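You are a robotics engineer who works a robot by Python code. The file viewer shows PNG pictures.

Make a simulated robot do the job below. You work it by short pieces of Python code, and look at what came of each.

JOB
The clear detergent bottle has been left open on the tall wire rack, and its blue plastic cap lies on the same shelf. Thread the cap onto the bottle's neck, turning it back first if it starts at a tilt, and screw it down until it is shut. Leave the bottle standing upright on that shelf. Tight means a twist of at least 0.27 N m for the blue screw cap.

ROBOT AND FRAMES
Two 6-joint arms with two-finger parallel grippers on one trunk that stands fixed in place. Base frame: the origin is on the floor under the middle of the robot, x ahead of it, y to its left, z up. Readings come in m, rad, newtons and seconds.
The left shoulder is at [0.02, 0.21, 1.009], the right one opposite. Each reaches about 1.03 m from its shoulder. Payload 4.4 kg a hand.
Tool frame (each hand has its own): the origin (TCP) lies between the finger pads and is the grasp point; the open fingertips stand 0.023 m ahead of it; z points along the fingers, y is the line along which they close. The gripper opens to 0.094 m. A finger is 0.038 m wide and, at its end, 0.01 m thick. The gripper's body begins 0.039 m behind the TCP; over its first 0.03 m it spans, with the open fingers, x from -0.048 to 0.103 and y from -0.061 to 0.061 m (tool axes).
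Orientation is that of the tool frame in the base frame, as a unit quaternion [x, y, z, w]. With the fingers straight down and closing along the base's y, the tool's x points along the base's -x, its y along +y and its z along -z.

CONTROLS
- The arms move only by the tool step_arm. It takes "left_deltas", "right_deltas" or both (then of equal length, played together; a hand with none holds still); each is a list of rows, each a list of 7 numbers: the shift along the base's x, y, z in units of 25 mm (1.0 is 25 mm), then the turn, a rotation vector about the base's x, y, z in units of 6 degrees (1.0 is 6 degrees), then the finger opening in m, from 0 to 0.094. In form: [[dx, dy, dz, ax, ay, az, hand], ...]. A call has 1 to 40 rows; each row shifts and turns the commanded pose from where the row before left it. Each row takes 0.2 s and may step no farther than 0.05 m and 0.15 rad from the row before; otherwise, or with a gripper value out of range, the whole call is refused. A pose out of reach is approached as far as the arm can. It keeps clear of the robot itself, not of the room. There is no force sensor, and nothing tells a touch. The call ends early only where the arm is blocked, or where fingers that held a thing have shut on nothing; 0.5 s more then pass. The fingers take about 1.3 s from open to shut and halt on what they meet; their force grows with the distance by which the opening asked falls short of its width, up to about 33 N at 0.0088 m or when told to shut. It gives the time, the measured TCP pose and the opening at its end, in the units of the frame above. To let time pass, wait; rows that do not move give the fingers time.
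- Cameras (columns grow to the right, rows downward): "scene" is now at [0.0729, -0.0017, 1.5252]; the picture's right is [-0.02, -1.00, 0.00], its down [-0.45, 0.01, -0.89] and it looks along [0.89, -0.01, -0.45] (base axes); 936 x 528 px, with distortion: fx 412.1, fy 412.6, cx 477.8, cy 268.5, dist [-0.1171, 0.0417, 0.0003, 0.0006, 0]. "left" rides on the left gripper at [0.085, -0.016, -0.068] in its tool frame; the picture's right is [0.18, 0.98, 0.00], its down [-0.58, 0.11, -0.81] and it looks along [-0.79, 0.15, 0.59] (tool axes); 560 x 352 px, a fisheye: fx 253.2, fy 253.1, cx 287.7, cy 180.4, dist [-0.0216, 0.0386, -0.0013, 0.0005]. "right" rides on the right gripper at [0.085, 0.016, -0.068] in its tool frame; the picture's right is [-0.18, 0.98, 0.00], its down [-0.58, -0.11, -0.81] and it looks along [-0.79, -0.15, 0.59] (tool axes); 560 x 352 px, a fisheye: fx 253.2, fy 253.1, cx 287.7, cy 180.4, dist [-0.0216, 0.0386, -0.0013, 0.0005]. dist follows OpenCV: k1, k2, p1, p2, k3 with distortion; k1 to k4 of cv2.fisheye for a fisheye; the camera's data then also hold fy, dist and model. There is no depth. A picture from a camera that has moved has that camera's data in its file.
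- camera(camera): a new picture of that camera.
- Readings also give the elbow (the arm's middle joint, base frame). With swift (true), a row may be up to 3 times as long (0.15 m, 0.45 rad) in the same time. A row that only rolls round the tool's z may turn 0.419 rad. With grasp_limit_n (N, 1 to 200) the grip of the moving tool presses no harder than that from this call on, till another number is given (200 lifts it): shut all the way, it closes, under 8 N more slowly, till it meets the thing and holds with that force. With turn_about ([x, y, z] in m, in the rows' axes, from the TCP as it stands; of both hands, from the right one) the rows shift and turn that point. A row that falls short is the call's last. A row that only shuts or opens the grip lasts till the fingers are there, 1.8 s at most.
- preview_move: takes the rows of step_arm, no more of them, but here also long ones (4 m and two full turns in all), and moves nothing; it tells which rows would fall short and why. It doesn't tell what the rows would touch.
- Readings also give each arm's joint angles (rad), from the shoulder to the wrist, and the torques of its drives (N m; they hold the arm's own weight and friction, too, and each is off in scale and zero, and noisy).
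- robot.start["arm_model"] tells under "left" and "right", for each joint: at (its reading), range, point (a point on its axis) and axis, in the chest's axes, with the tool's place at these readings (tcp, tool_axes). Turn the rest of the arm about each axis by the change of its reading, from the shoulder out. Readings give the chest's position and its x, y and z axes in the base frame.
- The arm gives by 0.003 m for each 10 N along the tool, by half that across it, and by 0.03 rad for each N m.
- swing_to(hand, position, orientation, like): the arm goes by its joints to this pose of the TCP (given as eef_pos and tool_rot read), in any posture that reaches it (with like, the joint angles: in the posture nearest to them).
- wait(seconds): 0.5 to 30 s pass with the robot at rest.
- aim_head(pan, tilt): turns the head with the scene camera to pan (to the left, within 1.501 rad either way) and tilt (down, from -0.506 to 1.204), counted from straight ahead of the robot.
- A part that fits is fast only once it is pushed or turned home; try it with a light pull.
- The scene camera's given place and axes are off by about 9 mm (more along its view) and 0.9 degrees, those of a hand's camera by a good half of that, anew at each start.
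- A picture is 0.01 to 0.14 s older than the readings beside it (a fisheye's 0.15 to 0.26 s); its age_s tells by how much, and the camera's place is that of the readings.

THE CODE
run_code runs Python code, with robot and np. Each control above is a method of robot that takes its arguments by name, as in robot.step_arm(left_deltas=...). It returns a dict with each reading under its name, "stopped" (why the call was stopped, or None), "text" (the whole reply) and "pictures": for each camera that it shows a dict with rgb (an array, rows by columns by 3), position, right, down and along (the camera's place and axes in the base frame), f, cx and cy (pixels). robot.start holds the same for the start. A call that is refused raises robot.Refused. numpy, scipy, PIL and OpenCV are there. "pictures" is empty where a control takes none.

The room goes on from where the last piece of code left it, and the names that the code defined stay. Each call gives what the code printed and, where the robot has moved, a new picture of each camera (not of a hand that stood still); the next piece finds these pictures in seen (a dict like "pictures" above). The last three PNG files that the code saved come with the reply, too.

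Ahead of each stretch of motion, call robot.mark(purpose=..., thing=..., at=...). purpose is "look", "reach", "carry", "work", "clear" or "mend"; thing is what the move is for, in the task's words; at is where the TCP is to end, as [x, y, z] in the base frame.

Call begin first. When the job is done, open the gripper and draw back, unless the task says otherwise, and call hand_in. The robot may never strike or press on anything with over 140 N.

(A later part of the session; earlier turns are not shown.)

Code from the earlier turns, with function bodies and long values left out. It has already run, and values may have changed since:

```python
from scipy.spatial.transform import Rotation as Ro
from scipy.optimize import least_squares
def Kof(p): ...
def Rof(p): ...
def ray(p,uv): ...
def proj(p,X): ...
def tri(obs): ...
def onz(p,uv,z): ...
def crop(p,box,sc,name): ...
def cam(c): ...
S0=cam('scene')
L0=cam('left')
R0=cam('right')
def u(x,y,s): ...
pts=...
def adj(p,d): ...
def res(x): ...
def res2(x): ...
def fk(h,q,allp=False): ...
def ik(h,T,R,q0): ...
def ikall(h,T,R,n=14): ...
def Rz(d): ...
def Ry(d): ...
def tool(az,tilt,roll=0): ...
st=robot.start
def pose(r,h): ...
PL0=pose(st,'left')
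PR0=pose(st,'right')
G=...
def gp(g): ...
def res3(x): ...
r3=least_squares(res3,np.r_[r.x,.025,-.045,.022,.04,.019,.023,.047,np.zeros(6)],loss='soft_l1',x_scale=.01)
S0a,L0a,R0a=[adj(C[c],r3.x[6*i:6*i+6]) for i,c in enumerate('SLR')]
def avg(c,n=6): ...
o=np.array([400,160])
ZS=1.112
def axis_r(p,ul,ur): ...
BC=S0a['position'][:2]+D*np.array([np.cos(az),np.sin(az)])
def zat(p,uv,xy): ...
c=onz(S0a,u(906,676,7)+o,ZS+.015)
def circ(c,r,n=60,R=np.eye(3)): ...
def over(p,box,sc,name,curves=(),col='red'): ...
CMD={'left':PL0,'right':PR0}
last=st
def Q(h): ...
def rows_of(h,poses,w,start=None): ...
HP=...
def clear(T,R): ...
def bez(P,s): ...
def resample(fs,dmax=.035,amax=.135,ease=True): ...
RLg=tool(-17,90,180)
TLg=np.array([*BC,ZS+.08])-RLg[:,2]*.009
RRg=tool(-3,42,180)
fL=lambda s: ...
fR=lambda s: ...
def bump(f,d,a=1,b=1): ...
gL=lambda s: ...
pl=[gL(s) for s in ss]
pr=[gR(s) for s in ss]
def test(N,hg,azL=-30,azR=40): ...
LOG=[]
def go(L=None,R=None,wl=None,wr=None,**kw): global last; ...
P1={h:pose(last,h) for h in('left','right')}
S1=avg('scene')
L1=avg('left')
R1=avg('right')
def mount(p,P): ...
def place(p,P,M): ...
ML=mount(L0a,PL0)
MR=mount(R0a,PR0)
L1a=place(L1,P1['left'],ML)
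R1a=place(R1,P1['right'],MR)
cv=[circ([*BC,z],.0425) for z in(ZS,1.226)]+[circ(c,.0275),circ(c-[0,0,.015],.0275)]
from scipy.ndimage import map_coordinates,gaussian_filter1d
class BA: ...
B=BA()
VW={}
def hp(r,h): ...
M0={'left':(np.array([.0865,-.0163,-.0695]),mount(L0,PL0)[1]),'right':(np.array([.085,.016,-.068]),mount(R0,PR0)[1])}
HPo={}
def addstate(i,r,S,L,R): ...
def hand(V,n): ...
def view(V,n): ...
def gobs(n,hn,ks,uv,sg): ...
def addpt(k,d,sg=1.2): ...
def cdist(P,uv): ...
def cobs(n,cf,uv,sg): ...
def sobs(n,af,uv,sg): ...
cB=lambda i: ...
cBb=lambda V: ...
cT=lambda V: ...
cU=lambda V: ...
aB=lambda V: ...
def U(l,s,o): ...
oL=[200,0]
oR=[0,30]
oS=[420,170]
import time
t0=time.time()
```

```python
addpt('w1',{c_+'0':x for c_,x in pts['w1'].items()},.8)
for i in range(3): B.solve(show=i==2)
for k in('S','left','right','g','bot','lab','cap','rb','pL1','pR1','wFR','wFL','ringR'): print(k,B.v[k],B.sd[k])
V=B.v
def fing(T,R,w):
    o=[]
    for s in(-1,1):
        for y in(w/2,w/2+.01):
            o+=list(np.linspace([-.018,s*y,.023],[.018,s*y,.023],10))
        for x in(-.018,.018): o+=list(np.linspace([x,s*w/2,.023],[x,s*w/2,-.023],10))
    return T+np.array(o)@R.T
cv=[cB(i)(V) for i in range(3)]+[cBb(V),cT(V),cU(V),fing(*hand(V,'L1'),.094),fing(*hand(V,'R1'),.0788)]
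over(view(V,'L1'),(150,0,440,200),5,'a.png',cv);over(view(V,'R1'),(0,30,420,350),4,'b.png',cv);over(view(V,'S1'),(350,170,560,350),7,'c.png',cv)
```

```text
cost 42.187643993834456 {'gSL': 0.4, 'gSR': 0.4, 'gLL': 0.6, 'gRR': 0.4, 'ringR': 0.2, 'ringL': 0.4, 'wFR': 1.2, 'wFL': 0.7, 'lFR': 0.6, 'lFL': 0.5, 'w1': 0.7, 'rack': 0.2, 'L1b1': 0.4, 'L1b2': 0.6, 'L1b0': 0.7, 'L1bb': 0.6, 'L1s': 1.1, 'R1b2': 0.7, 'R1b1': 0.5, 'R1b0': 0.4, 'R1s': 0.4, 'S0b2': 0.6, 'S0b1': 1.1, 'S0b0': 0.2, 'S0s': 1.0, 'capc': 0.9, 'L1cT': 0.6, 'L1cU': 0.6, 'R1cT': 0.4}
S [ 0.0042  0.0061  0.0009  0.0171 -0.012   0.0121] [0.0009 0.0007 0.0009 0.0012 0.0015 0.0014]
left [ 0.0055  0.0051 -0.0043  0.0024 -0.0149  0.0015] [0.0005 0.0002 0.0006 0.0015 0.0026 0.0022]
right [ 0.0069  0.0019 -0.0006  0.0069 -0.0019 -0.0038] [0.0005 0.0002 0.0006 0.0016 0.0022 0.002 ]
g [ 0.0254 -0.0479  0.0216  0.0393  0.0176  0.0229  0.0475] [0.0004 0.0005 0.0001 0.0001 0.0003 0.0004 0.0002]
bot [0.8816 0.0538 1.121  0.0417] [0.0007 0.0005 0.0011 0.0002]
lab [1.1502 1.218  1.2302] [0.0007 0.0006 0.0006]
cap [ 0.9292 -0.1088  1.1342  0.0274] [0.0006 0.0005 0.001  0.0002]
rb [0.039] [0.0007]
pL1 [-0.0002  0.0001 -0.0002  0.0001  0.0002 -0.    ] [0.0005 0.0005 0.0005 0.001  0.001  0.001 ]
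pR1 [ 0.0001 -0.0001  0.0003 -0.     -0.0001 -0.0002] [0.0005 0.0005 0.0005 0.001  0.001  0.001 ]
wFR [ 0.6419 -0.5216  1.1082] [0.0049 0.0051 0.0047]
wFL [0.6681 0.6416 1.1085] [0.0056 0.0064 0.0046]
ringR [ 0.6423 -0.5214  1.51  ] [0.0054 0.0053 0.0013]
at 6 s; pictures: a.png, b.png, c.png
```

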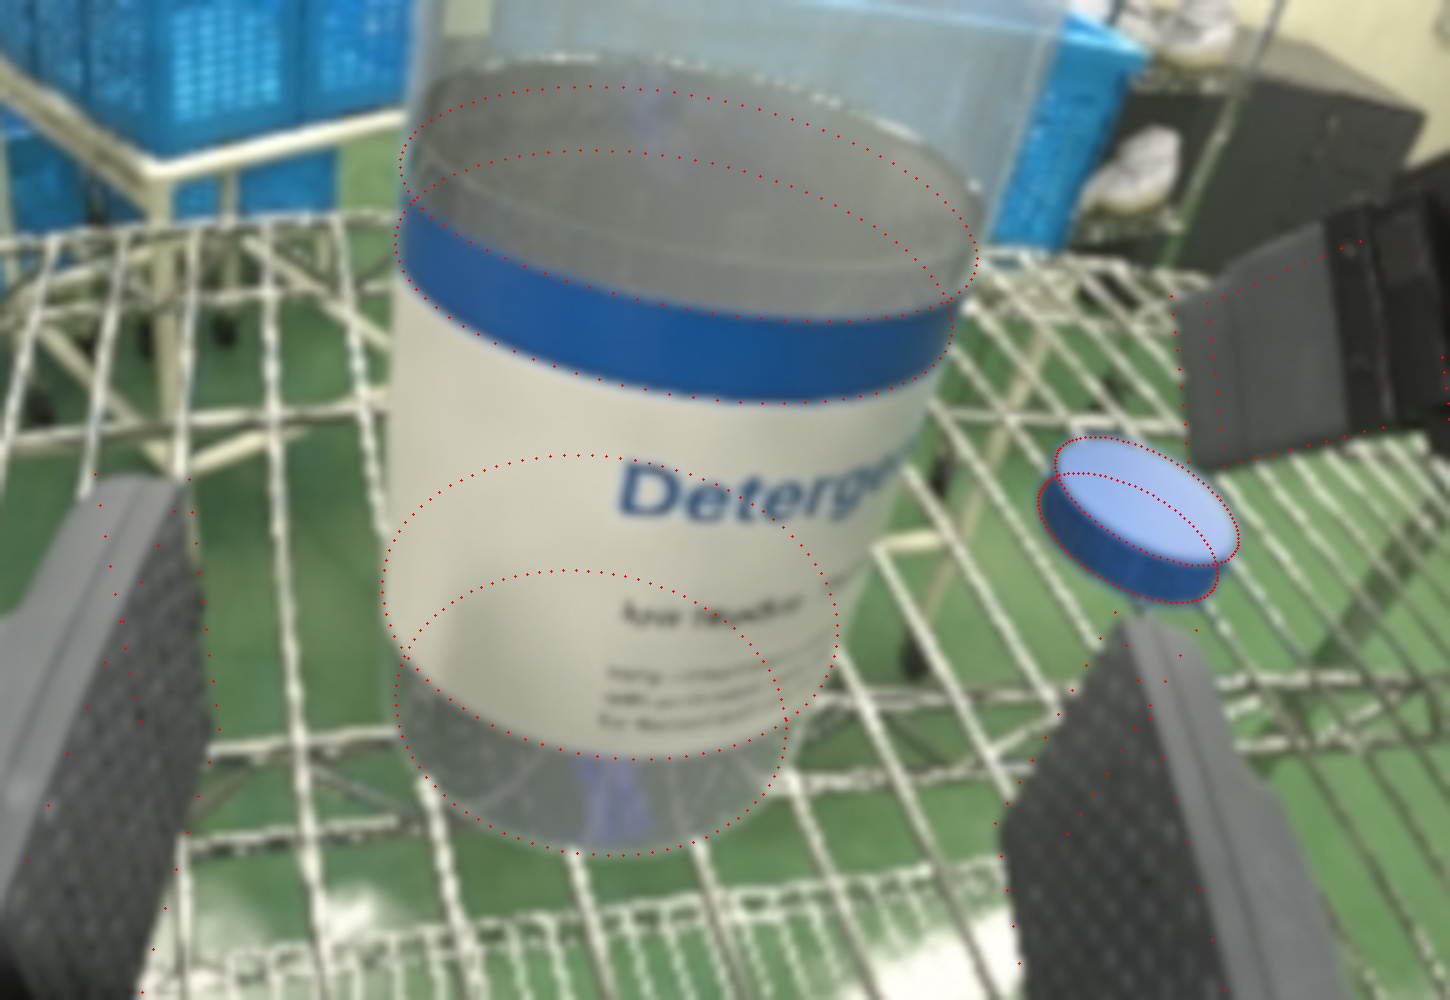

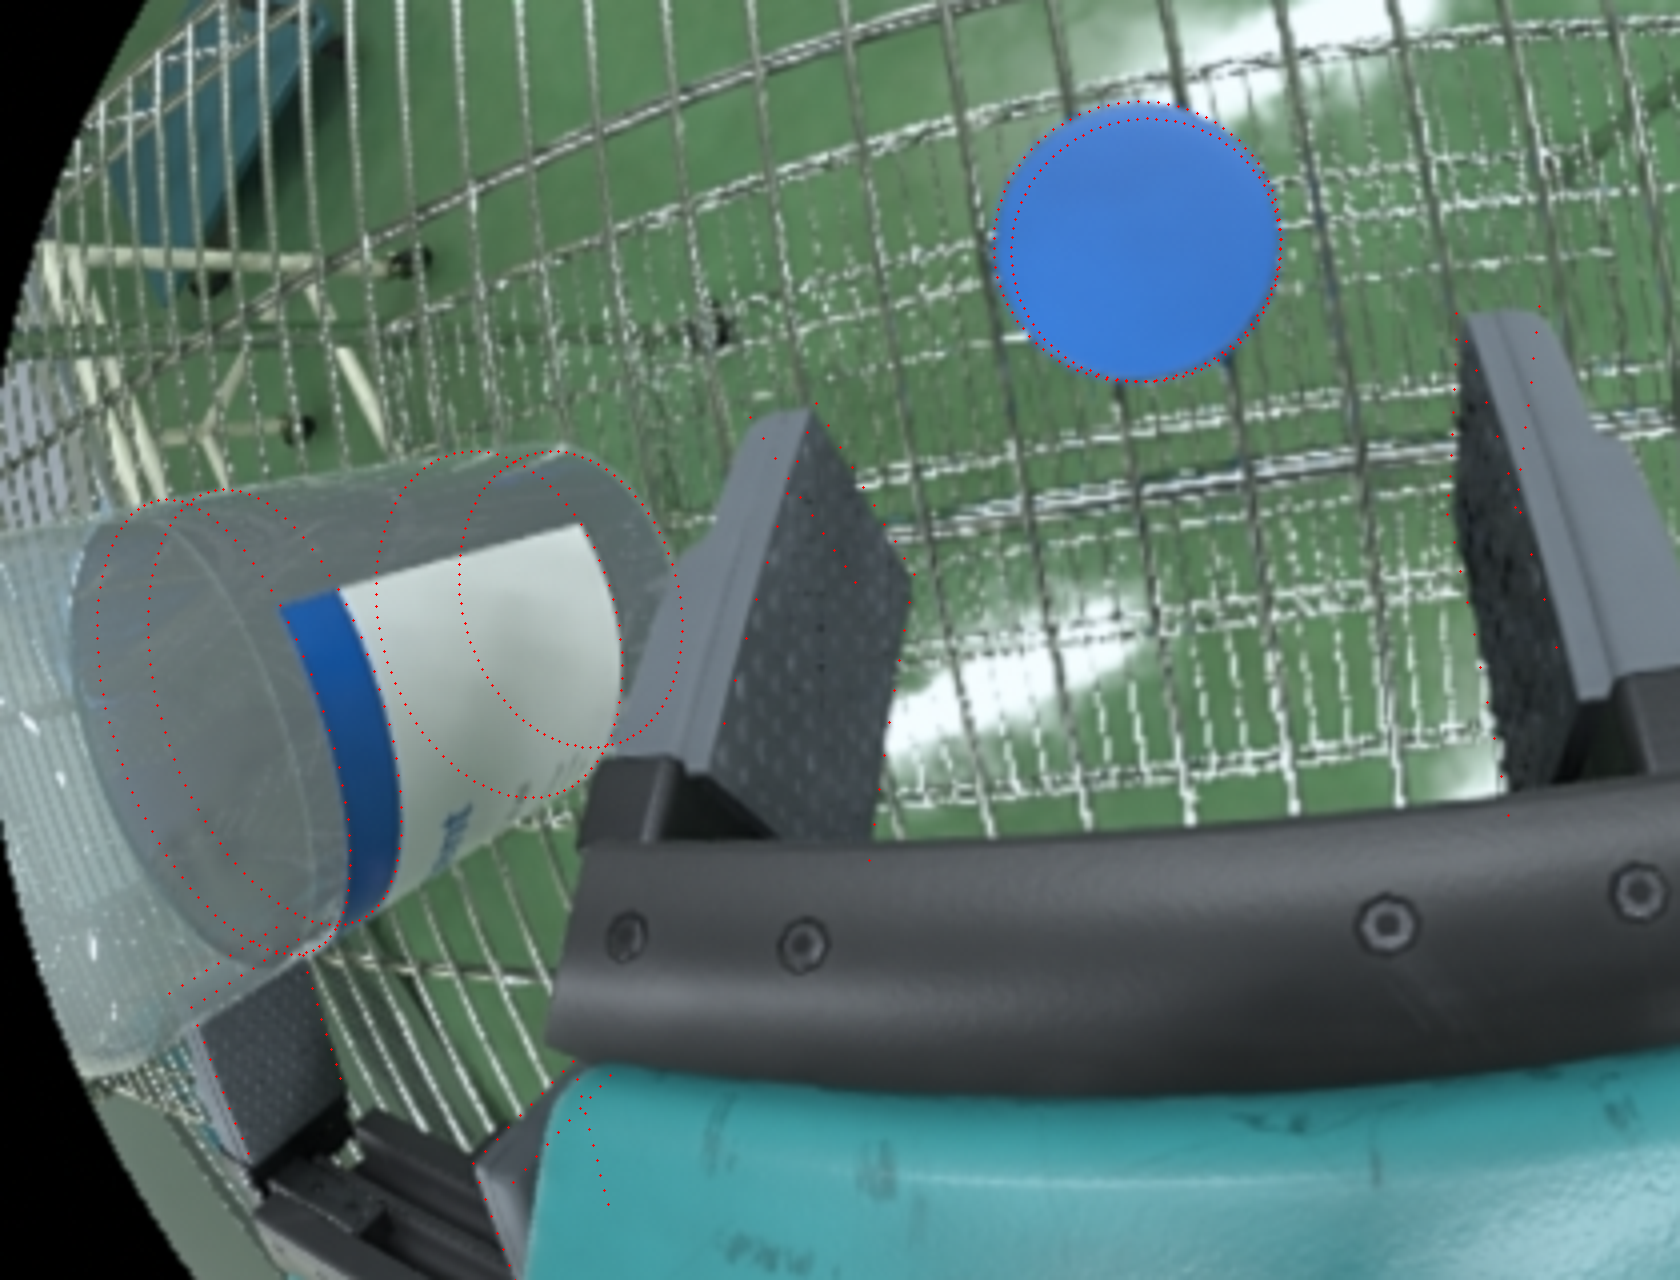

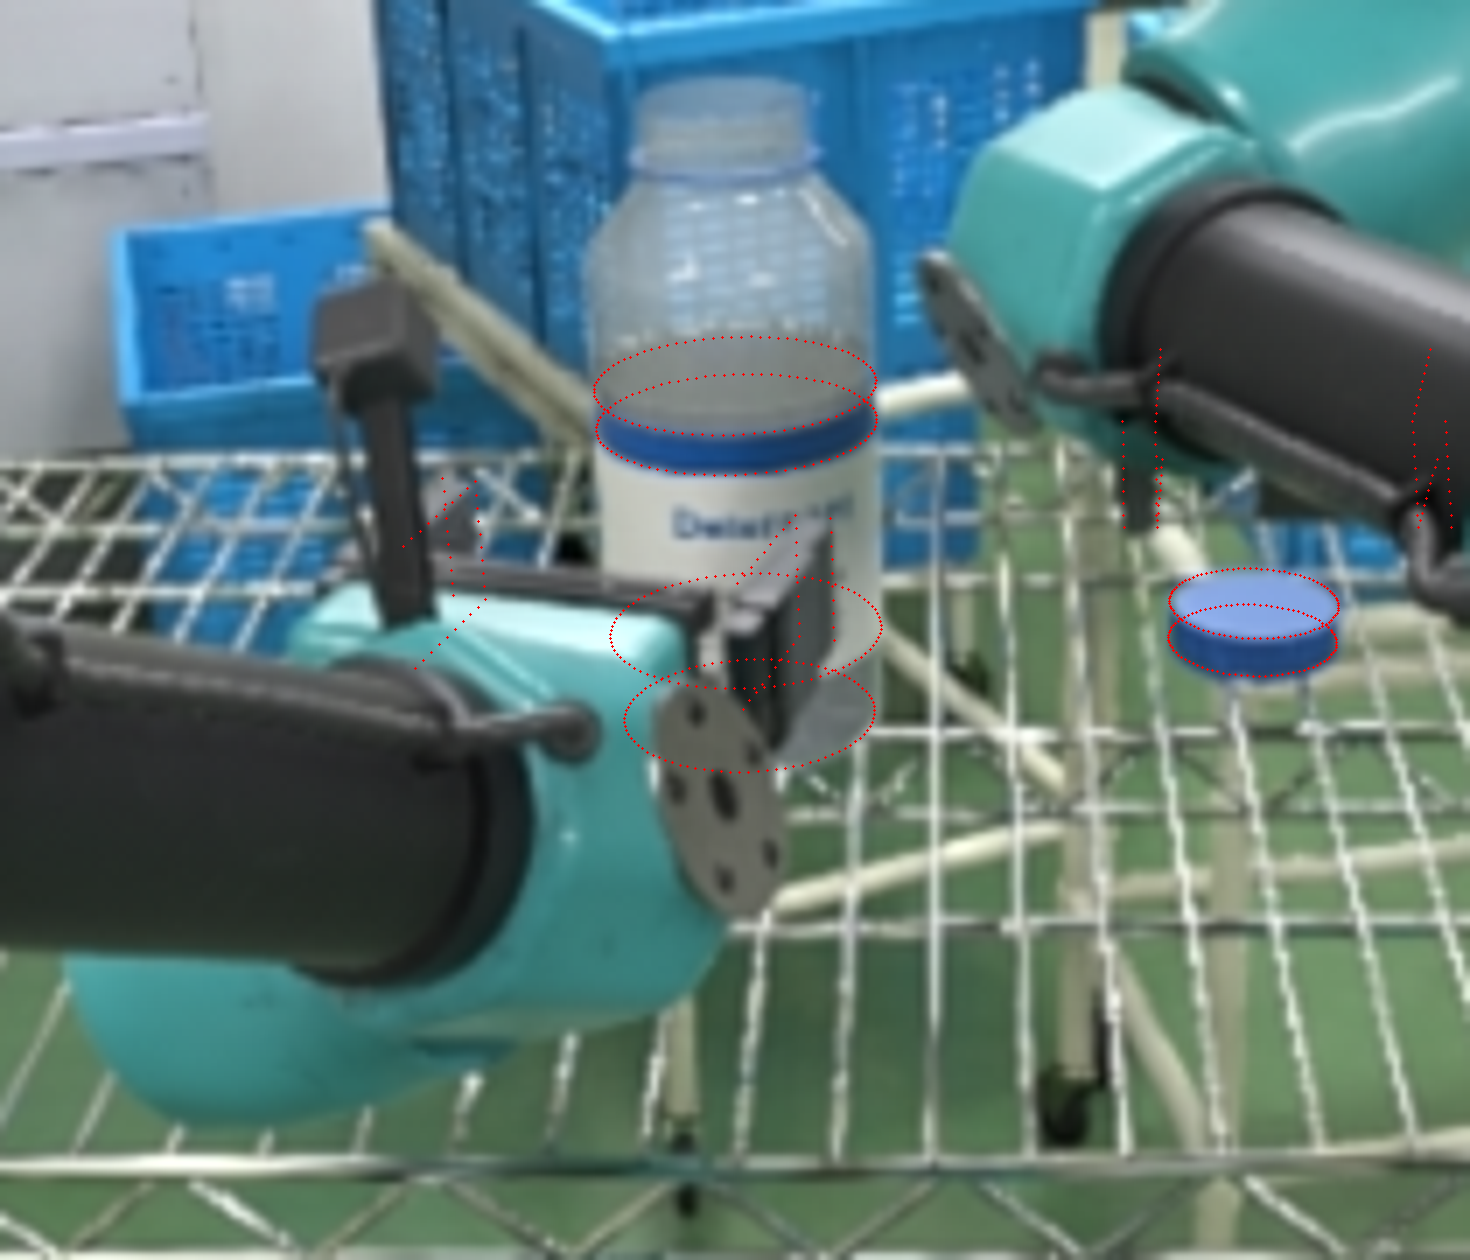

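```python
from scipy.spatial.transform import Slerp
def lin(h,T,R=None,via=(),start=None):
    T0,R0_=start or CMD[h];R=R0_ if R is None else R
    rv=Ro.from_matrix(R@R0_.T).as_rotvec()
    return lambda s:(bez([T0,*via,T],s),Ro.from_rotvec(rv*s).as_matrix()@R0_)
def ease(n):
    t=np.arange(1,n+1)/n;return t*t*(3-2*t)
ZS=1.1205;BC=B.v['bot'][:2].copy();CAP=B.v['cap'][:3].copy()
TLg=np.array([*BC,1.197])-RLg[:,2]*.009
TRg=np.array([*CAP[:2],ZS+.0025])-RRg@[-.019,0,.023]
fl=lin('left',TLg,RLg,[TLg-RLg[:,2]*.07]);fr=lin('right',TRg,RRg,[TRg+[-.005,0,.035]])
pl=[fl(s) for s in ease(9)];pr=[fr(s) for s in ease(9)]
t=robot.preview_move(left_deltas=rows_of('left',pl,.094),right_deltas=rows_of('right',pr,.074))['text'];print(t)
if t.startswith('every'):
    robot.mark(purpose='reach',thing='clear detergent bottle and its blue cap',at=[float(x) for x in TRg])
    go(pl,pr,.094,.074)
    S2=avg('scene');L2=avg('left');R2=avg('right');addstate(2,last,S2,L2,R2);V=B.v
    cv=[cB(i)(V) for i in range(3)]+[cBb(V),cT(V),cU(V),fing(*hand(V,'L2'),.094),fing(*hand(V,'R2'),last['right_width'])]
    over(view(V,'L2'),(60,0,560,300),3,'a.png',cv);over(view(V,'R2'),(100,30,460,300),4,'b.png',cv);over(view(V,'S2'),(380,170,590,350),7,'c.png',cv)
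```

```text
every row is in reach
t 8.2 stopped None
left [0.8717 0.0564 1.1983] err mm [-1.3 -0.   1.3] deg [ 0.08 -0.01 -0.01] w 0.094 
   q [-0.33, 0.789, 0.0, 1.306, 0.115, -0.426, 2.702] tau [-11.07, -30.03, -0.16, -11.17, -1.6, -0.91, 0.0]
right [ 0.9277 -0.1082  1.1506] err mm [-0.2  0.6 -2.2] deg [-0.4   0.17 -0.1 ] w 0.0738 
   q [-0.311, 1.096, 0.0, 0.586, -0.661, 0.906, -2.646] tau [-18.55, -30.21, 0.6, -10.38, -1.43, -0.57, 0.0]
at 8 s; pictures: scene, right, left, a.png, b.png, c.png
```

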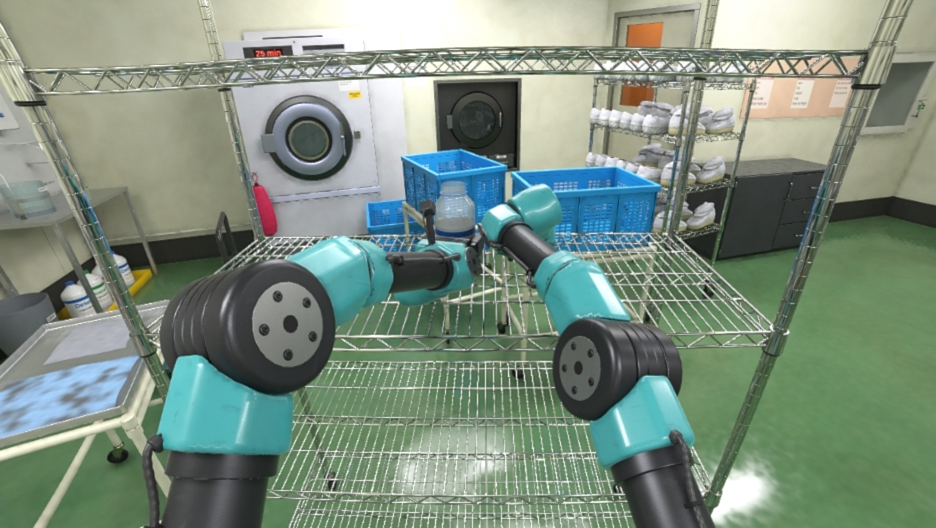

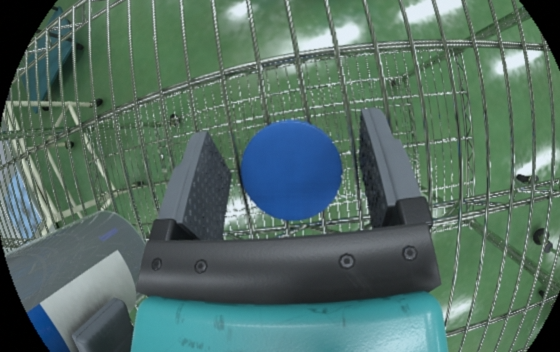

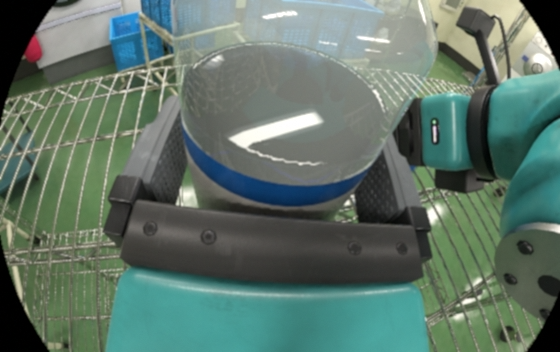

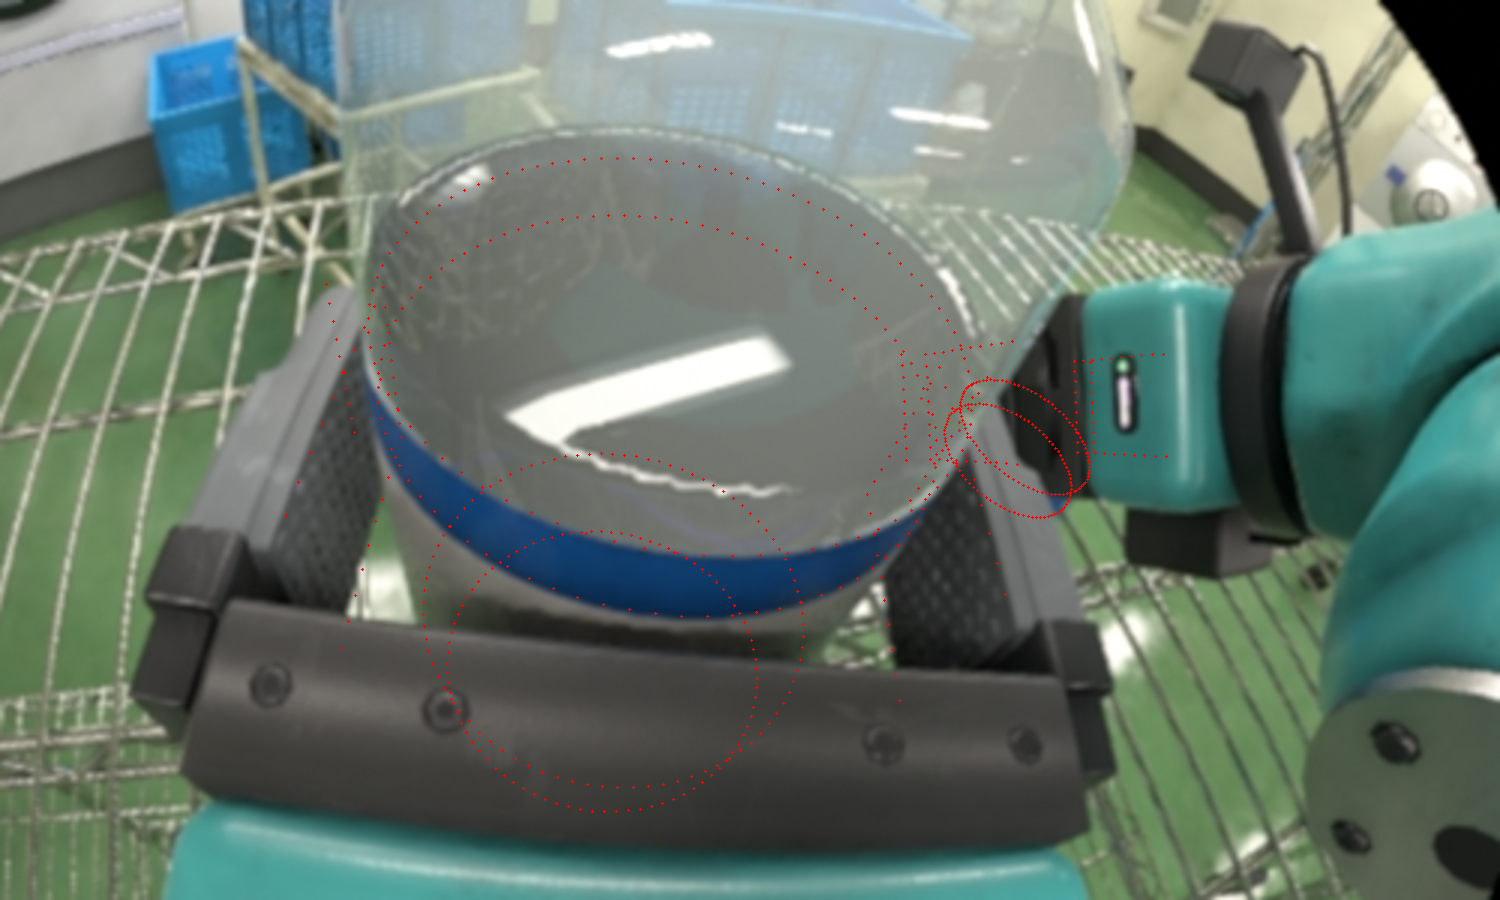

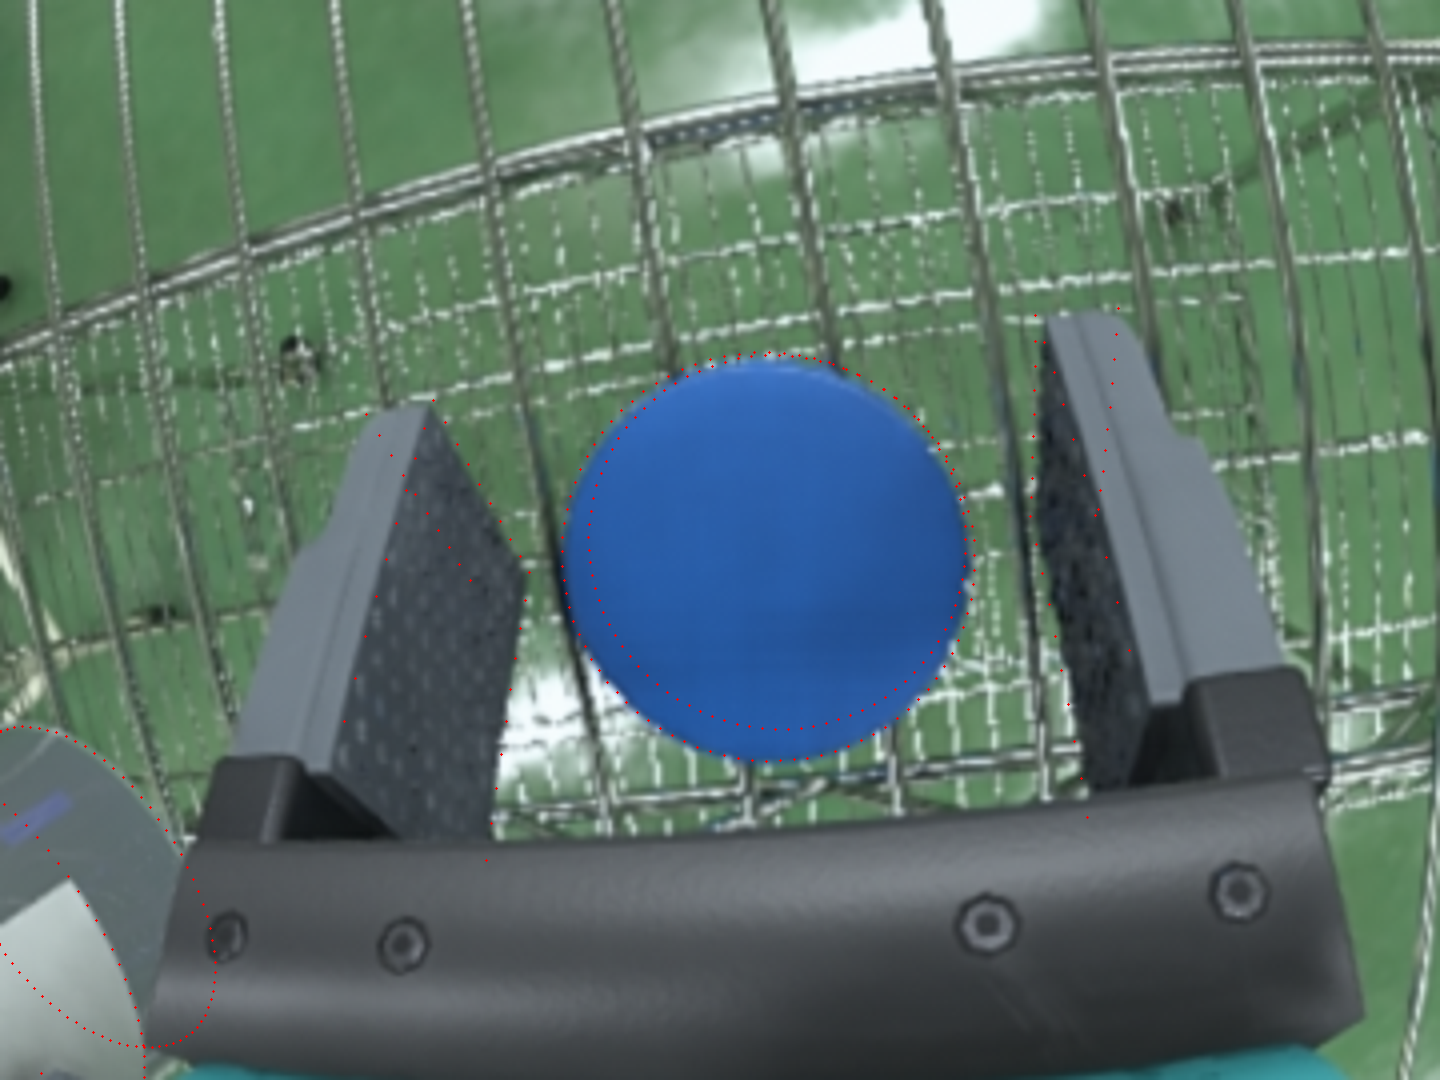

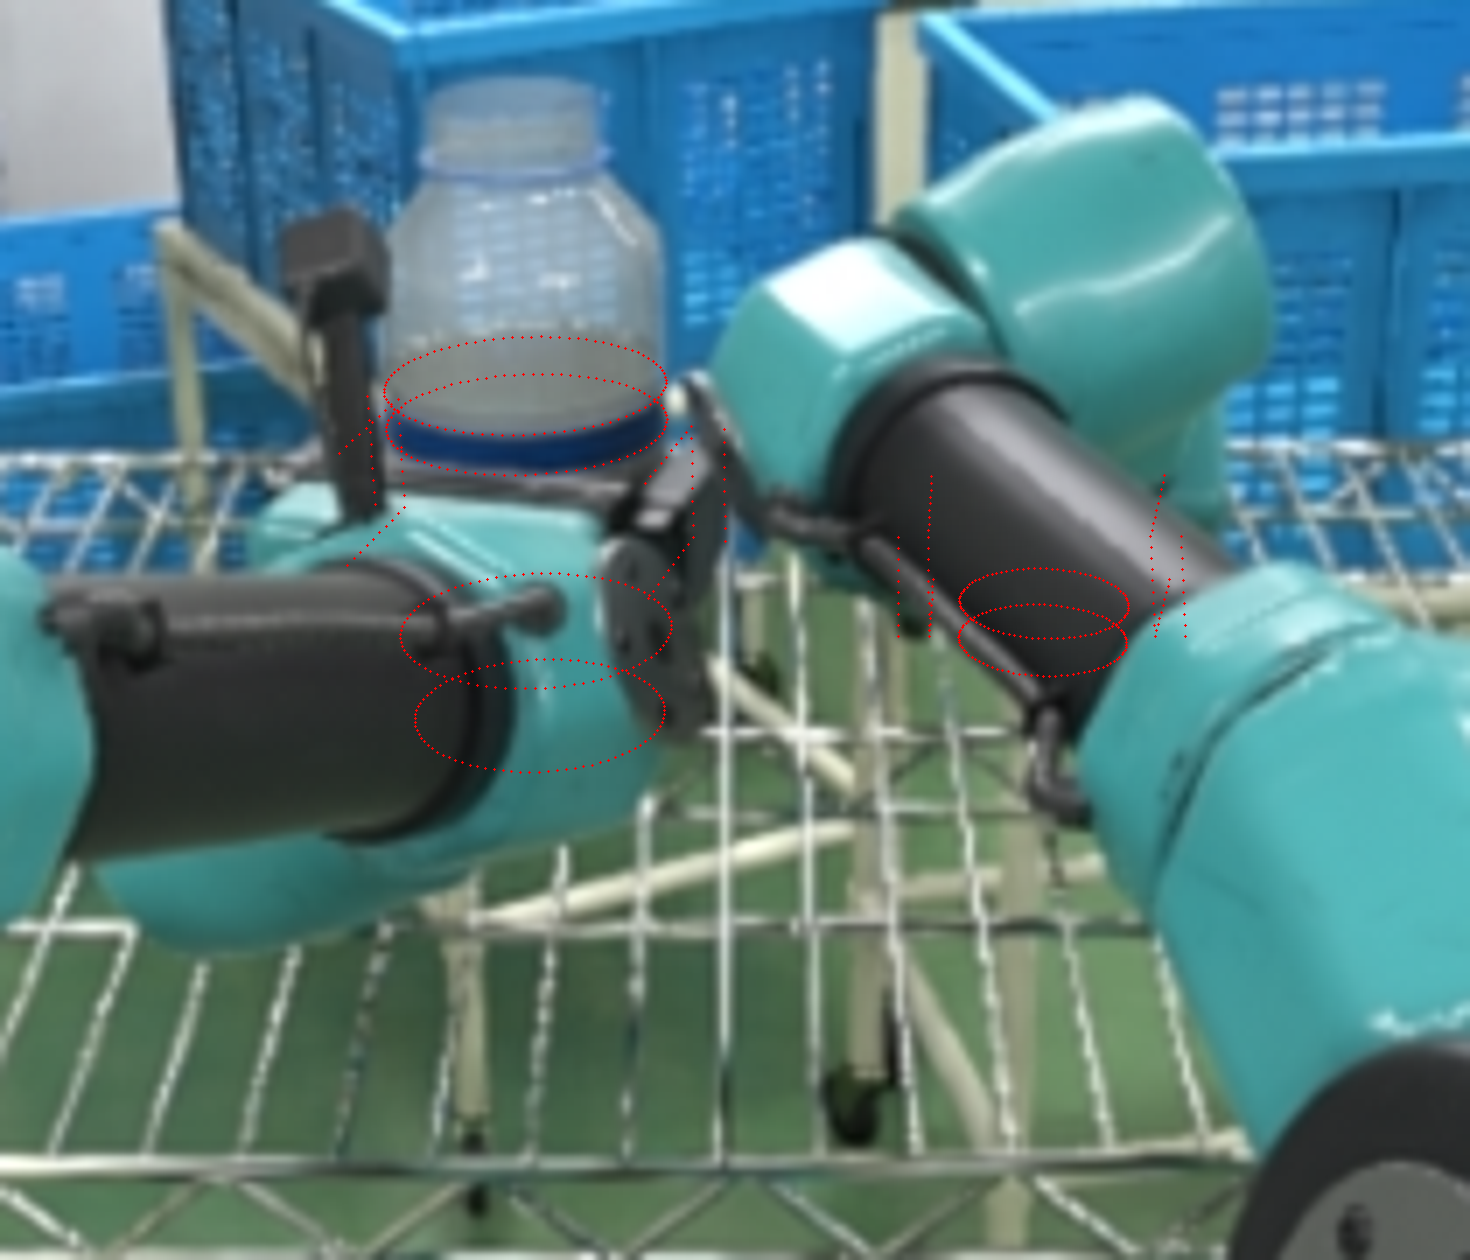

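```python
def edges(p,curve,fn,rng=2.5,mask=None,minimum=6):
    P=proj(p,curve);t=np.gradient(P,axis=0);t/=np.linalg.norm(t,axis=1)[:,None];n=np.c_[t[:,1],-t[:,0]]
    I=fn(p['rgb'].astype(float));s=np.arange(-rng-1.5,rng+1.51,.1);out=[]
    for i,(a,b) in enumerate(zip(P,n)):
        if mask is not None and not mask(a,curve[i]): continue
        xy=a+s[:,None]*b;v=map_coordinates(I,[xy[:,1],xy[:,0]],order=3);g=np.abs(gaussian_filter1d(v,6,order=1))*10
        j=15+np.argmax(g[15:-15])
        if g[j]>minimum and 15<j<len(s)-16: out.append(xy[j])
    return np.array(out)
blue=lambda a:a[...,2]-a[...,1]*.5-a[...,0]*.5
red=lambda a:a[...,0]
V=B.v
for n in('R1','R2'):
    e=edges(view(V,n),cT(V),blue);print(len(e));B.obs[n+'cT']=cobs(n,cT,e,.9)
pc=view(V,'L2')['position']
near=lambda a,X:(X[:2]-BC)@(pc[:2]-BC)/np.linalg.norm(pc[:2]-BC)>.026
for i in(1,2):
    e=edges(view(V,'L2'),cB(i)(V),red,mask=near);print(len(e));B.obs['L2b%d'%i]=cobs('L2',cB(i),e,.9)
B.solve(show=False);B.solve()
for k in('S','left','right','g','bot','lab','cap','pL2','pR2'): print(k,B.v[k],B.sd[k])
T,R=hand(B.v,'R2');print([T+R@[-.019,y,.023] for y in(-.03,.03)])
T,R=hand(B.v,'L2');print(R.T@(B.v['bot'][:3]-T))
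```

```text
90
90
23
24
cost 54.67472555128711 {'gSL': 0.4, 'gSR': 0.4, 'gLL': 0.6, 'gRR': 0.4, 'ringR': 0.1, 'ringL': 0.4, 'wFR': 1.2, 'wFL': 0.7, 'lFR': 0.6, 'lFL': 0.5, 'w1': 0.8, 'rack': 0.2, 'L1b1': 0.4, 'L1b2': 0.5, 'L1b0': 0.6, 'L1bb': 0.7, 'L1s': 1.3, 'R1b2': 0.7, 'R1b1': 0.4, 'R1b0': 0.3, 'R1s': 0.4, 'S0b2': 0.6, 'S0b1': 1.1, 'S0b0': 0.2, 'S0s': 0.8, 'capc': 0.9, 'L1cT': 0.6, 'L1cU': 0.5, 'R1cT': 0.2, 'R2cT': 0.3, 'L2b1': 0.2, 'L2b2': 0.6}
S [ 0.0041  0.006   0.0011  0.0173 -0.0117  0.0125] [0.0009 0.0007 0.0009 0.0012 0.0015 0.0013]
left [ 0.0056  0.0051 -0.0044  0.0024 -0.015   0.0017] [0.0005 0.0002 0.0006 0.0015 0.0025 0.0021]
right [ 0.007   0.0019 -0.0007  0.007  -0.0022 -0.0039] [0.0005 0.0002 0.0005 0.0016 0.0021 0.002 ]
g [ 0.0254 -0.0481  0.0216  0.0394  0.0176  0.0228  0.0475] [0.0004 0.0005 0.0001 0.0001 0.0003 0.0004 0.0002]
bot [0.8813 0.0541 1.1208 0.0418] [0.0006 0.0004 0.0009 0.0002]
lab [1.1504 1.218  1.2304] [0.0006 0.0005 0.0005]
cap [ 0.9289 -0.1085  1.1341  0.0273] [0.0005 0.0004 0.0008 0.0001]
pL2 [ 0.0001 -0.0004 -0.0003  0.     -0.0001 -0.    ] [0.0004 0.0004 0.0005 0.001  0.001  0.001 ]
pR2 [ 0.0003 -0.0002  0.0007  0.     -0.0001  0.    ] [0.0004 0.0004 0.0005 0.001  0.001  0.001 ]
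[array([ 0.931 , -0.079 ,  1.1214]), array([ 0.9278, -0.1389,  1.1219])]
[-0.0773 -0.0007  0.0095]
at 8 s; pictures: none, as the robot has not moved
```

```python
TRc=TRg+[0,0,.0005]
go([(TLg,RLg)],[(TRc,RRg)],0,0,grasp_limit_n=30)
S3=avg('scene');L3=avg('left');R3=avg('right');addstate(3,last,S3,L3,R3);V=B.v
cv=[cB(i)(V) for i in (1,2)]+[cT(V),fing(*hand(V,'R3'),last['right_width'])]
over(view(V,'L3'),(60,0,560,300),3,'a.png',cv);over(view(V,'R3'),(150,70,430,280),5,'b.png',cv)
```

```text
t 9.3 stopped None
left [0.8718 0.0567 1.1983] err mm [-1.2  0.3  1.3] deg [ 0.08 -0.01 -0.01] w 0.0827 
   q [-0.33, 0.789, 0.0, 1.306, 0.115, -0.426, 2.704] tau [-11.74, -29.63, -0.12, -11.19, -1.47, -0.82, -0.06]
right [ 0.9284 -0.1084  1.1526] err mm [ 0.5  0.4 -0.7] deg [-0.4   0.17 -0.1 ] w 0.0531 
   q [-0.312, 1.096, 0.0, 0.581, -0.66, 0.909, -2.648] tau [-18.08, -29.84, 0.51, -10.8, -1.49, -0.61, -0.04]
at 9 s; pictures: scene, right, left, a.png, b.png
```

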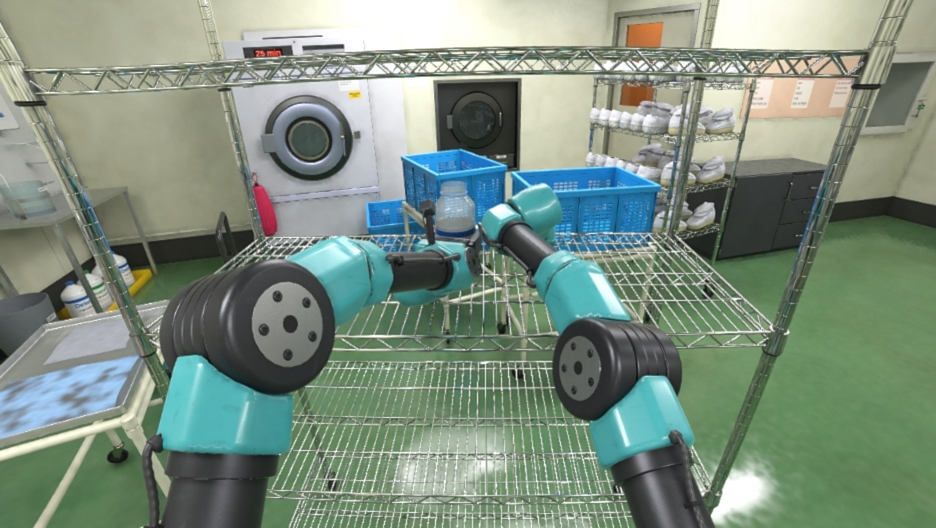

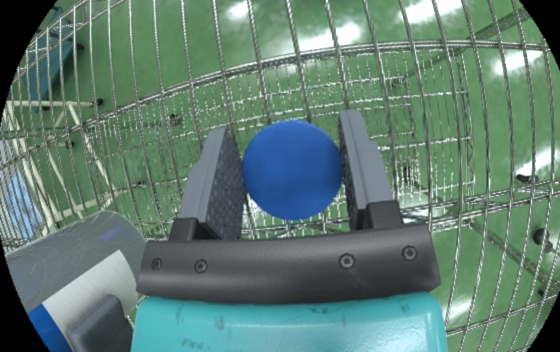

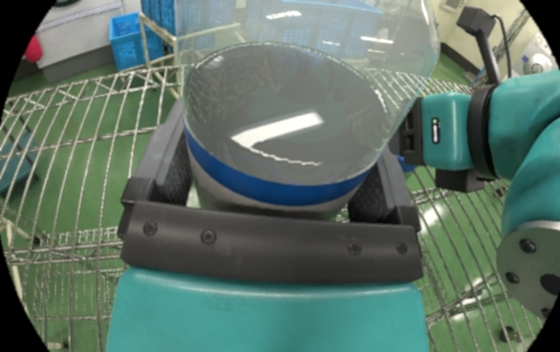

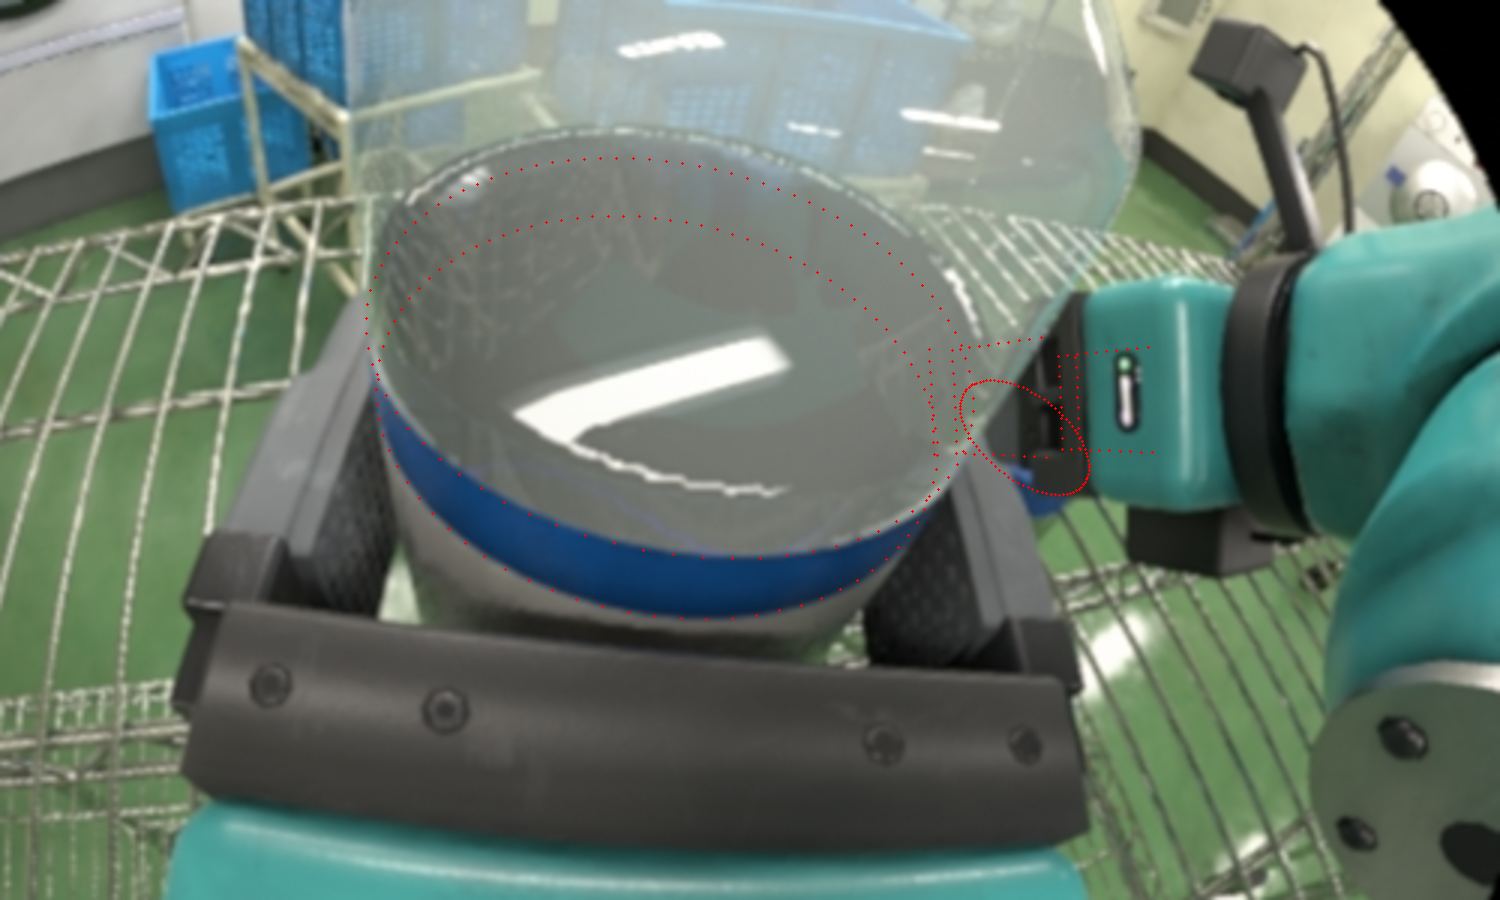

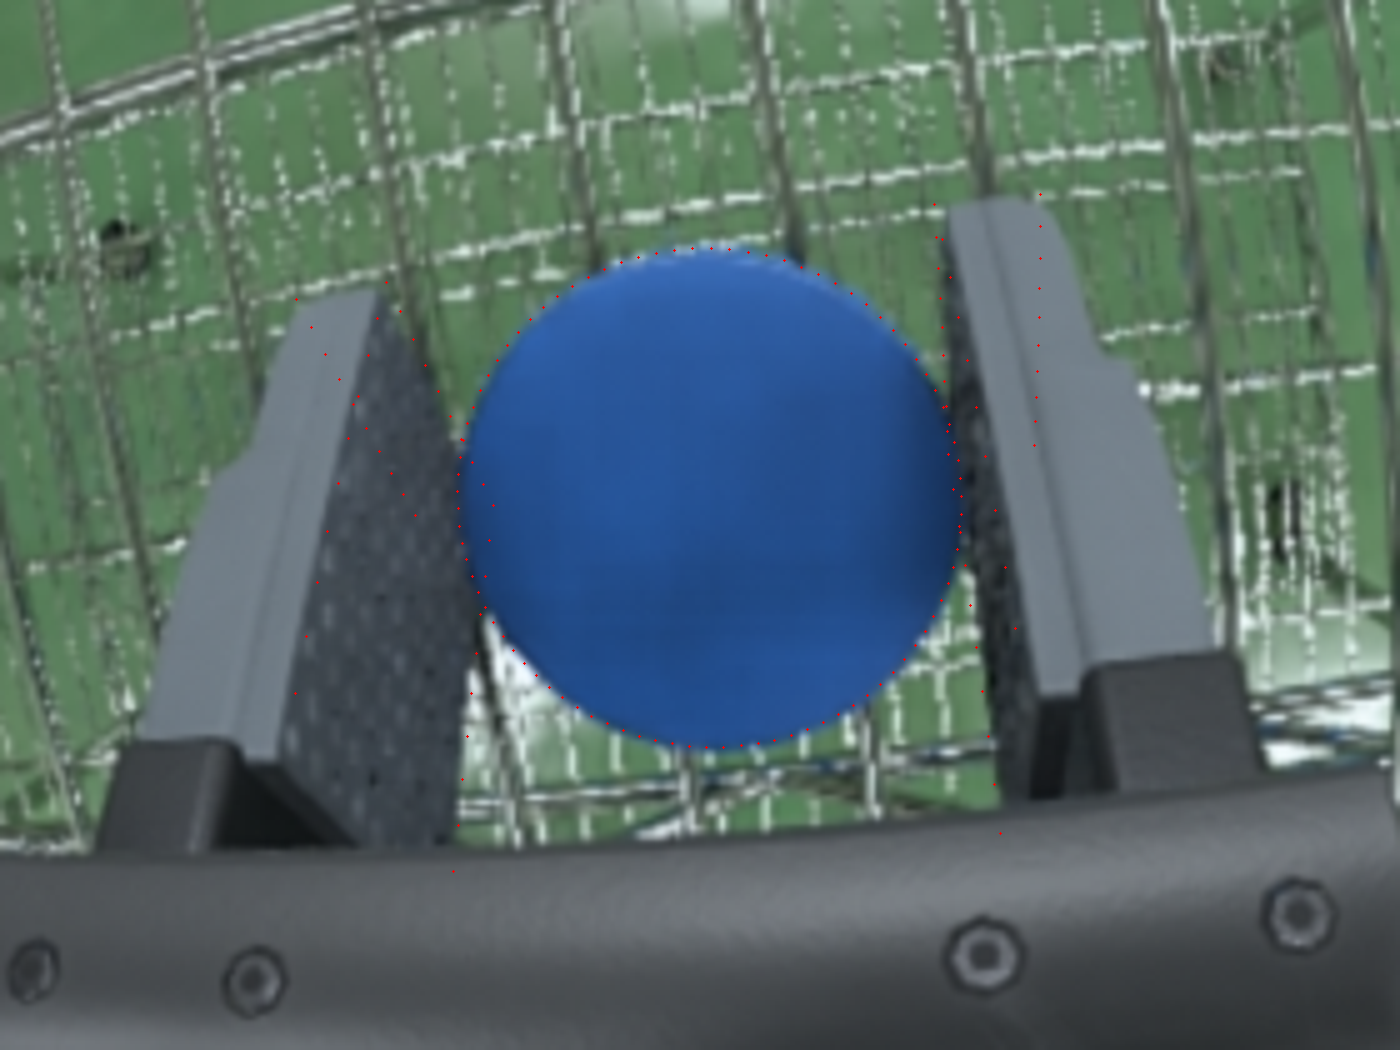

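```python
V=B.v;BC=V['bot'][:2].copy()
ztop=zat(view(V,'S0'),u(372,170,7)+o,BC);print('neck top',ztop)
TL3,RL3=hand(V,'L3');TR3,RR3=hand(V,'R3')
neckL=RL3.T@(np.array([*BC,ztop])-TL3);neckL[1]=0
capR=RR3.T@(V['cap'][:3]-TR3);capR[1]=0;capAx=RR3.T@[0,0,1.];print(neckL,capR,capAx)
RLw=tool(-30,90,180);N=np.array([.52,-.01,1.335]);TLw=N-RLw@neckL
RRw=tool(33,42,180);TRh=N+[0,0,.0135+.018]-RRw@capR
fl0=lin('left',TLw,RLw,[TLg+[0,0,.06],TLg+[-.05,.01,.04],TLw+[.1,.03,.015]])
fl=lambda s:fl0(s)
fr=lin('right',TRh,RRw,[TRc+[0,0,.09],np.array([.78,-.2,1.24]),np.array([.5,-.26,1.33]),TRh+[0,-.10,.03]])
fr0=fr
def fr(s):
    T,_=fr0(s);return T,tool(-3+36*s**1.7,42,180)
ss=ease(22);pl=[fl(s) for s in ss];pr=[fr(s) for s in ss]
HP=np.r_[HP,[[x,y,-.26] for x in(-.035,.035) for y in(-.035,.035)]]
qa,qb=Q('left'),Q('right')
for a,b in zip(pl,pr):
    n_=a[0]+a[1]@neckL;Bp=np.r_[b[0]+HP@b[1].T,circ(b[0]+b[1]@capR-[0,0,.014],.028,12)]
    d=np.hypot(np.maximum(np.linalg.norm(Bp[:,:2]-n_[:2],axis=1)-.042,0),np.maximum(Bp[:,2]-n_[2],0)).min()
    qa,e1=ik('left',*a,qa);qb,e2=ik('right',*b,qb)
    print(a[0].round(3),b[0].round(3),clear(*b).round(3),round(d,3),qa[3:].round(2),qb[3:].round(2))
print(robot.preview_move(left_deltas=rows_of('left',pl,0),right_deltas=rows_of('right',pr,0))['text'])
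```

```text
neck top 1.3159494863214045
[0.1175 0.     0.0097] [-0.012   0.      0.0145] [ 0.6671  0.0071 -0.7449]
[0.873 0.056 1.198] [ 0.928 -0.109  1.156] [0.013 0.132] 0.053 [ 1.3   0.12 -0.42  2.7 ] [ 0.57 -0.65  0.92 -2.66]
[0.873 0.056 1.202] [ 0.927 -0.109  1.163] [0.02  0.125] 0.054 [ 1.3   0.11 -0.41  2.71] [ 0.53 -0.64  0.94 -2.68]
[0.872 0.057 1.208] [ 0.924 -0.111  1.174] [0.031 0.114] 0.056 [ 1.29  0.11 -0.4   2.71] [ 0.51 -0.63  0.96 -2.69]
[0.87  0.057 1.215] [ 0.917 -0.115  1.187] [0.044 0.102] 0.061 [ 1.3   0.09 -0.39  2.73] [ 0.57 -0.63  0.95 -2.69]
[0.867 0.057 1.221] [ 0.903 -0.122  1.2  ] [0.057 0.088] 0.071 [ 1.3   0.07 -0.39  2.74] [ 0.7  -0.64  0.91 -2.66]
[0.861 0.057 1.227] [ 0.882 -0.132  1.214] [0.071 0.074] 0.081 [ 1.33  0.05 -0.38  2.76] [ 0.86 -0.66  0.85 -2.63]
[0.851 0.057 1.232] [ 0.851 -0.144  1.229] [0.086 0.06 ] 0.09 [ 1.36  0.03 -0.39  2.78] [ 1.04 -0.69  0.8  -2.6 ]
[0.837 0.056 1.235] [ 0.813 -0.157  1.244] [0.101 0.044] 0.105 [ 1.42  0.01 -0.41  2.8 ] [ 1.21 -0.7   0.75 -2.58]
[0.818 0.055 1.237] [ 0.768 -0.169  1.261] [0.118 0.031] 0.12 [ 1.49  0.   -0.44  2.81] [ 1.37 -0.71  0.71 -2.58]
[0.794 0.052 1.238] [ 0.719 -0.178  1.279] [0.136 0.036] 0.133 [ 1.57 -0.   -0.47  2.82] [ 1.51 -0.7   0.69 -2.6 ]
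[0.766 0.048 1.237] [ 0.671 -0.182  1.298] [0.155 0.042] 0.141 [ 1.66  0.   -0.51  2.82] [ 1.62 -0.67  0.7  -2.63]
[0.735 0.044 1.236] [ 0.627 -0.179  1.318] [0.175 0.022] 0.141 [ 1.76  0.02 -0.55  2.81] [ 1.69 -0.64  0.72 -2.66]
[0.7   0.038 1.234] [ 0.59  -0.169  1.337] [0.197 0.017] 0.131 [ 1.86  0.04 -0.6   2.79] [ 1.73 -0.61  0.76 -2.69]
[0.666 0.031 1.232] [ 0.561 -0.152  1.355] [0.22 0.03] 0.111 [ 1.95  0.07 -0.64  2.77] [ 1.75 -0.58  0.8  -2.72]
[0.632 0.024 1.229] [ 0.541 -0.13   1.37 ] [0.239 0.029] 0.085 [ 2.03  0.11 -0.68  2.75] [ 1.74 -0.56  0.84 -2.74]
[0.601 0.018 1.227] [ 0.528 -0.105  1.381] [0.252 0.037] 0.06 [ 2.11  0.14 -0.71  2.74] [ 1.72 -0.53  0.86 -2.75]
[0.573 0.011 1.224] [ 0.522 -0.079  1.388] [0.259 0.042] 0.037 [ 2.17  0.18 -0.74  2.72] [ 1.7  -0.51  0.88 -2.77]
[0.551 0.006 1.222] [ 0.52  -0.056  1.39 ] [0.262 0.044] 0.018 [ 2.21  0.21 -0.76  2.71] [ 1.68 -0.49  0.88 -2.79]
[0.534 0.001 1.22 ] [ 0.519 -0.037  1.39 ] [0.261 0.044] 0.019 [ 2.25  0.23 -0.78  2.7 ] [ 1.67 -0.48  0.87 -2.81]
[ 0.521 -0.002  1.219] [ 0.519 -0.022  1.388] [0.259 0.044] 0.019 [ 2.27  0.25 -0.8   2.69] [ 1.66 -0.46  0.87 -2.82]
[ 0.514 -0.004  1.218] [ 0.519 -0.013  1.386] [0.257 0.044] 0.018 [ 2.29  0.26 -0.8   2.69] [ 1.65 -0.45  0.86 -2.83]
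[ 0.512 -0.005  1.217] [ 0.519 -0.01   1.385] [0.256 0.044] 0.018 [ 2.29  0.26 -0.81  2.68] [ 1.65 -0.45  0.86 -2.84]
every row is in reach
at 9 s; pictures: scene
```

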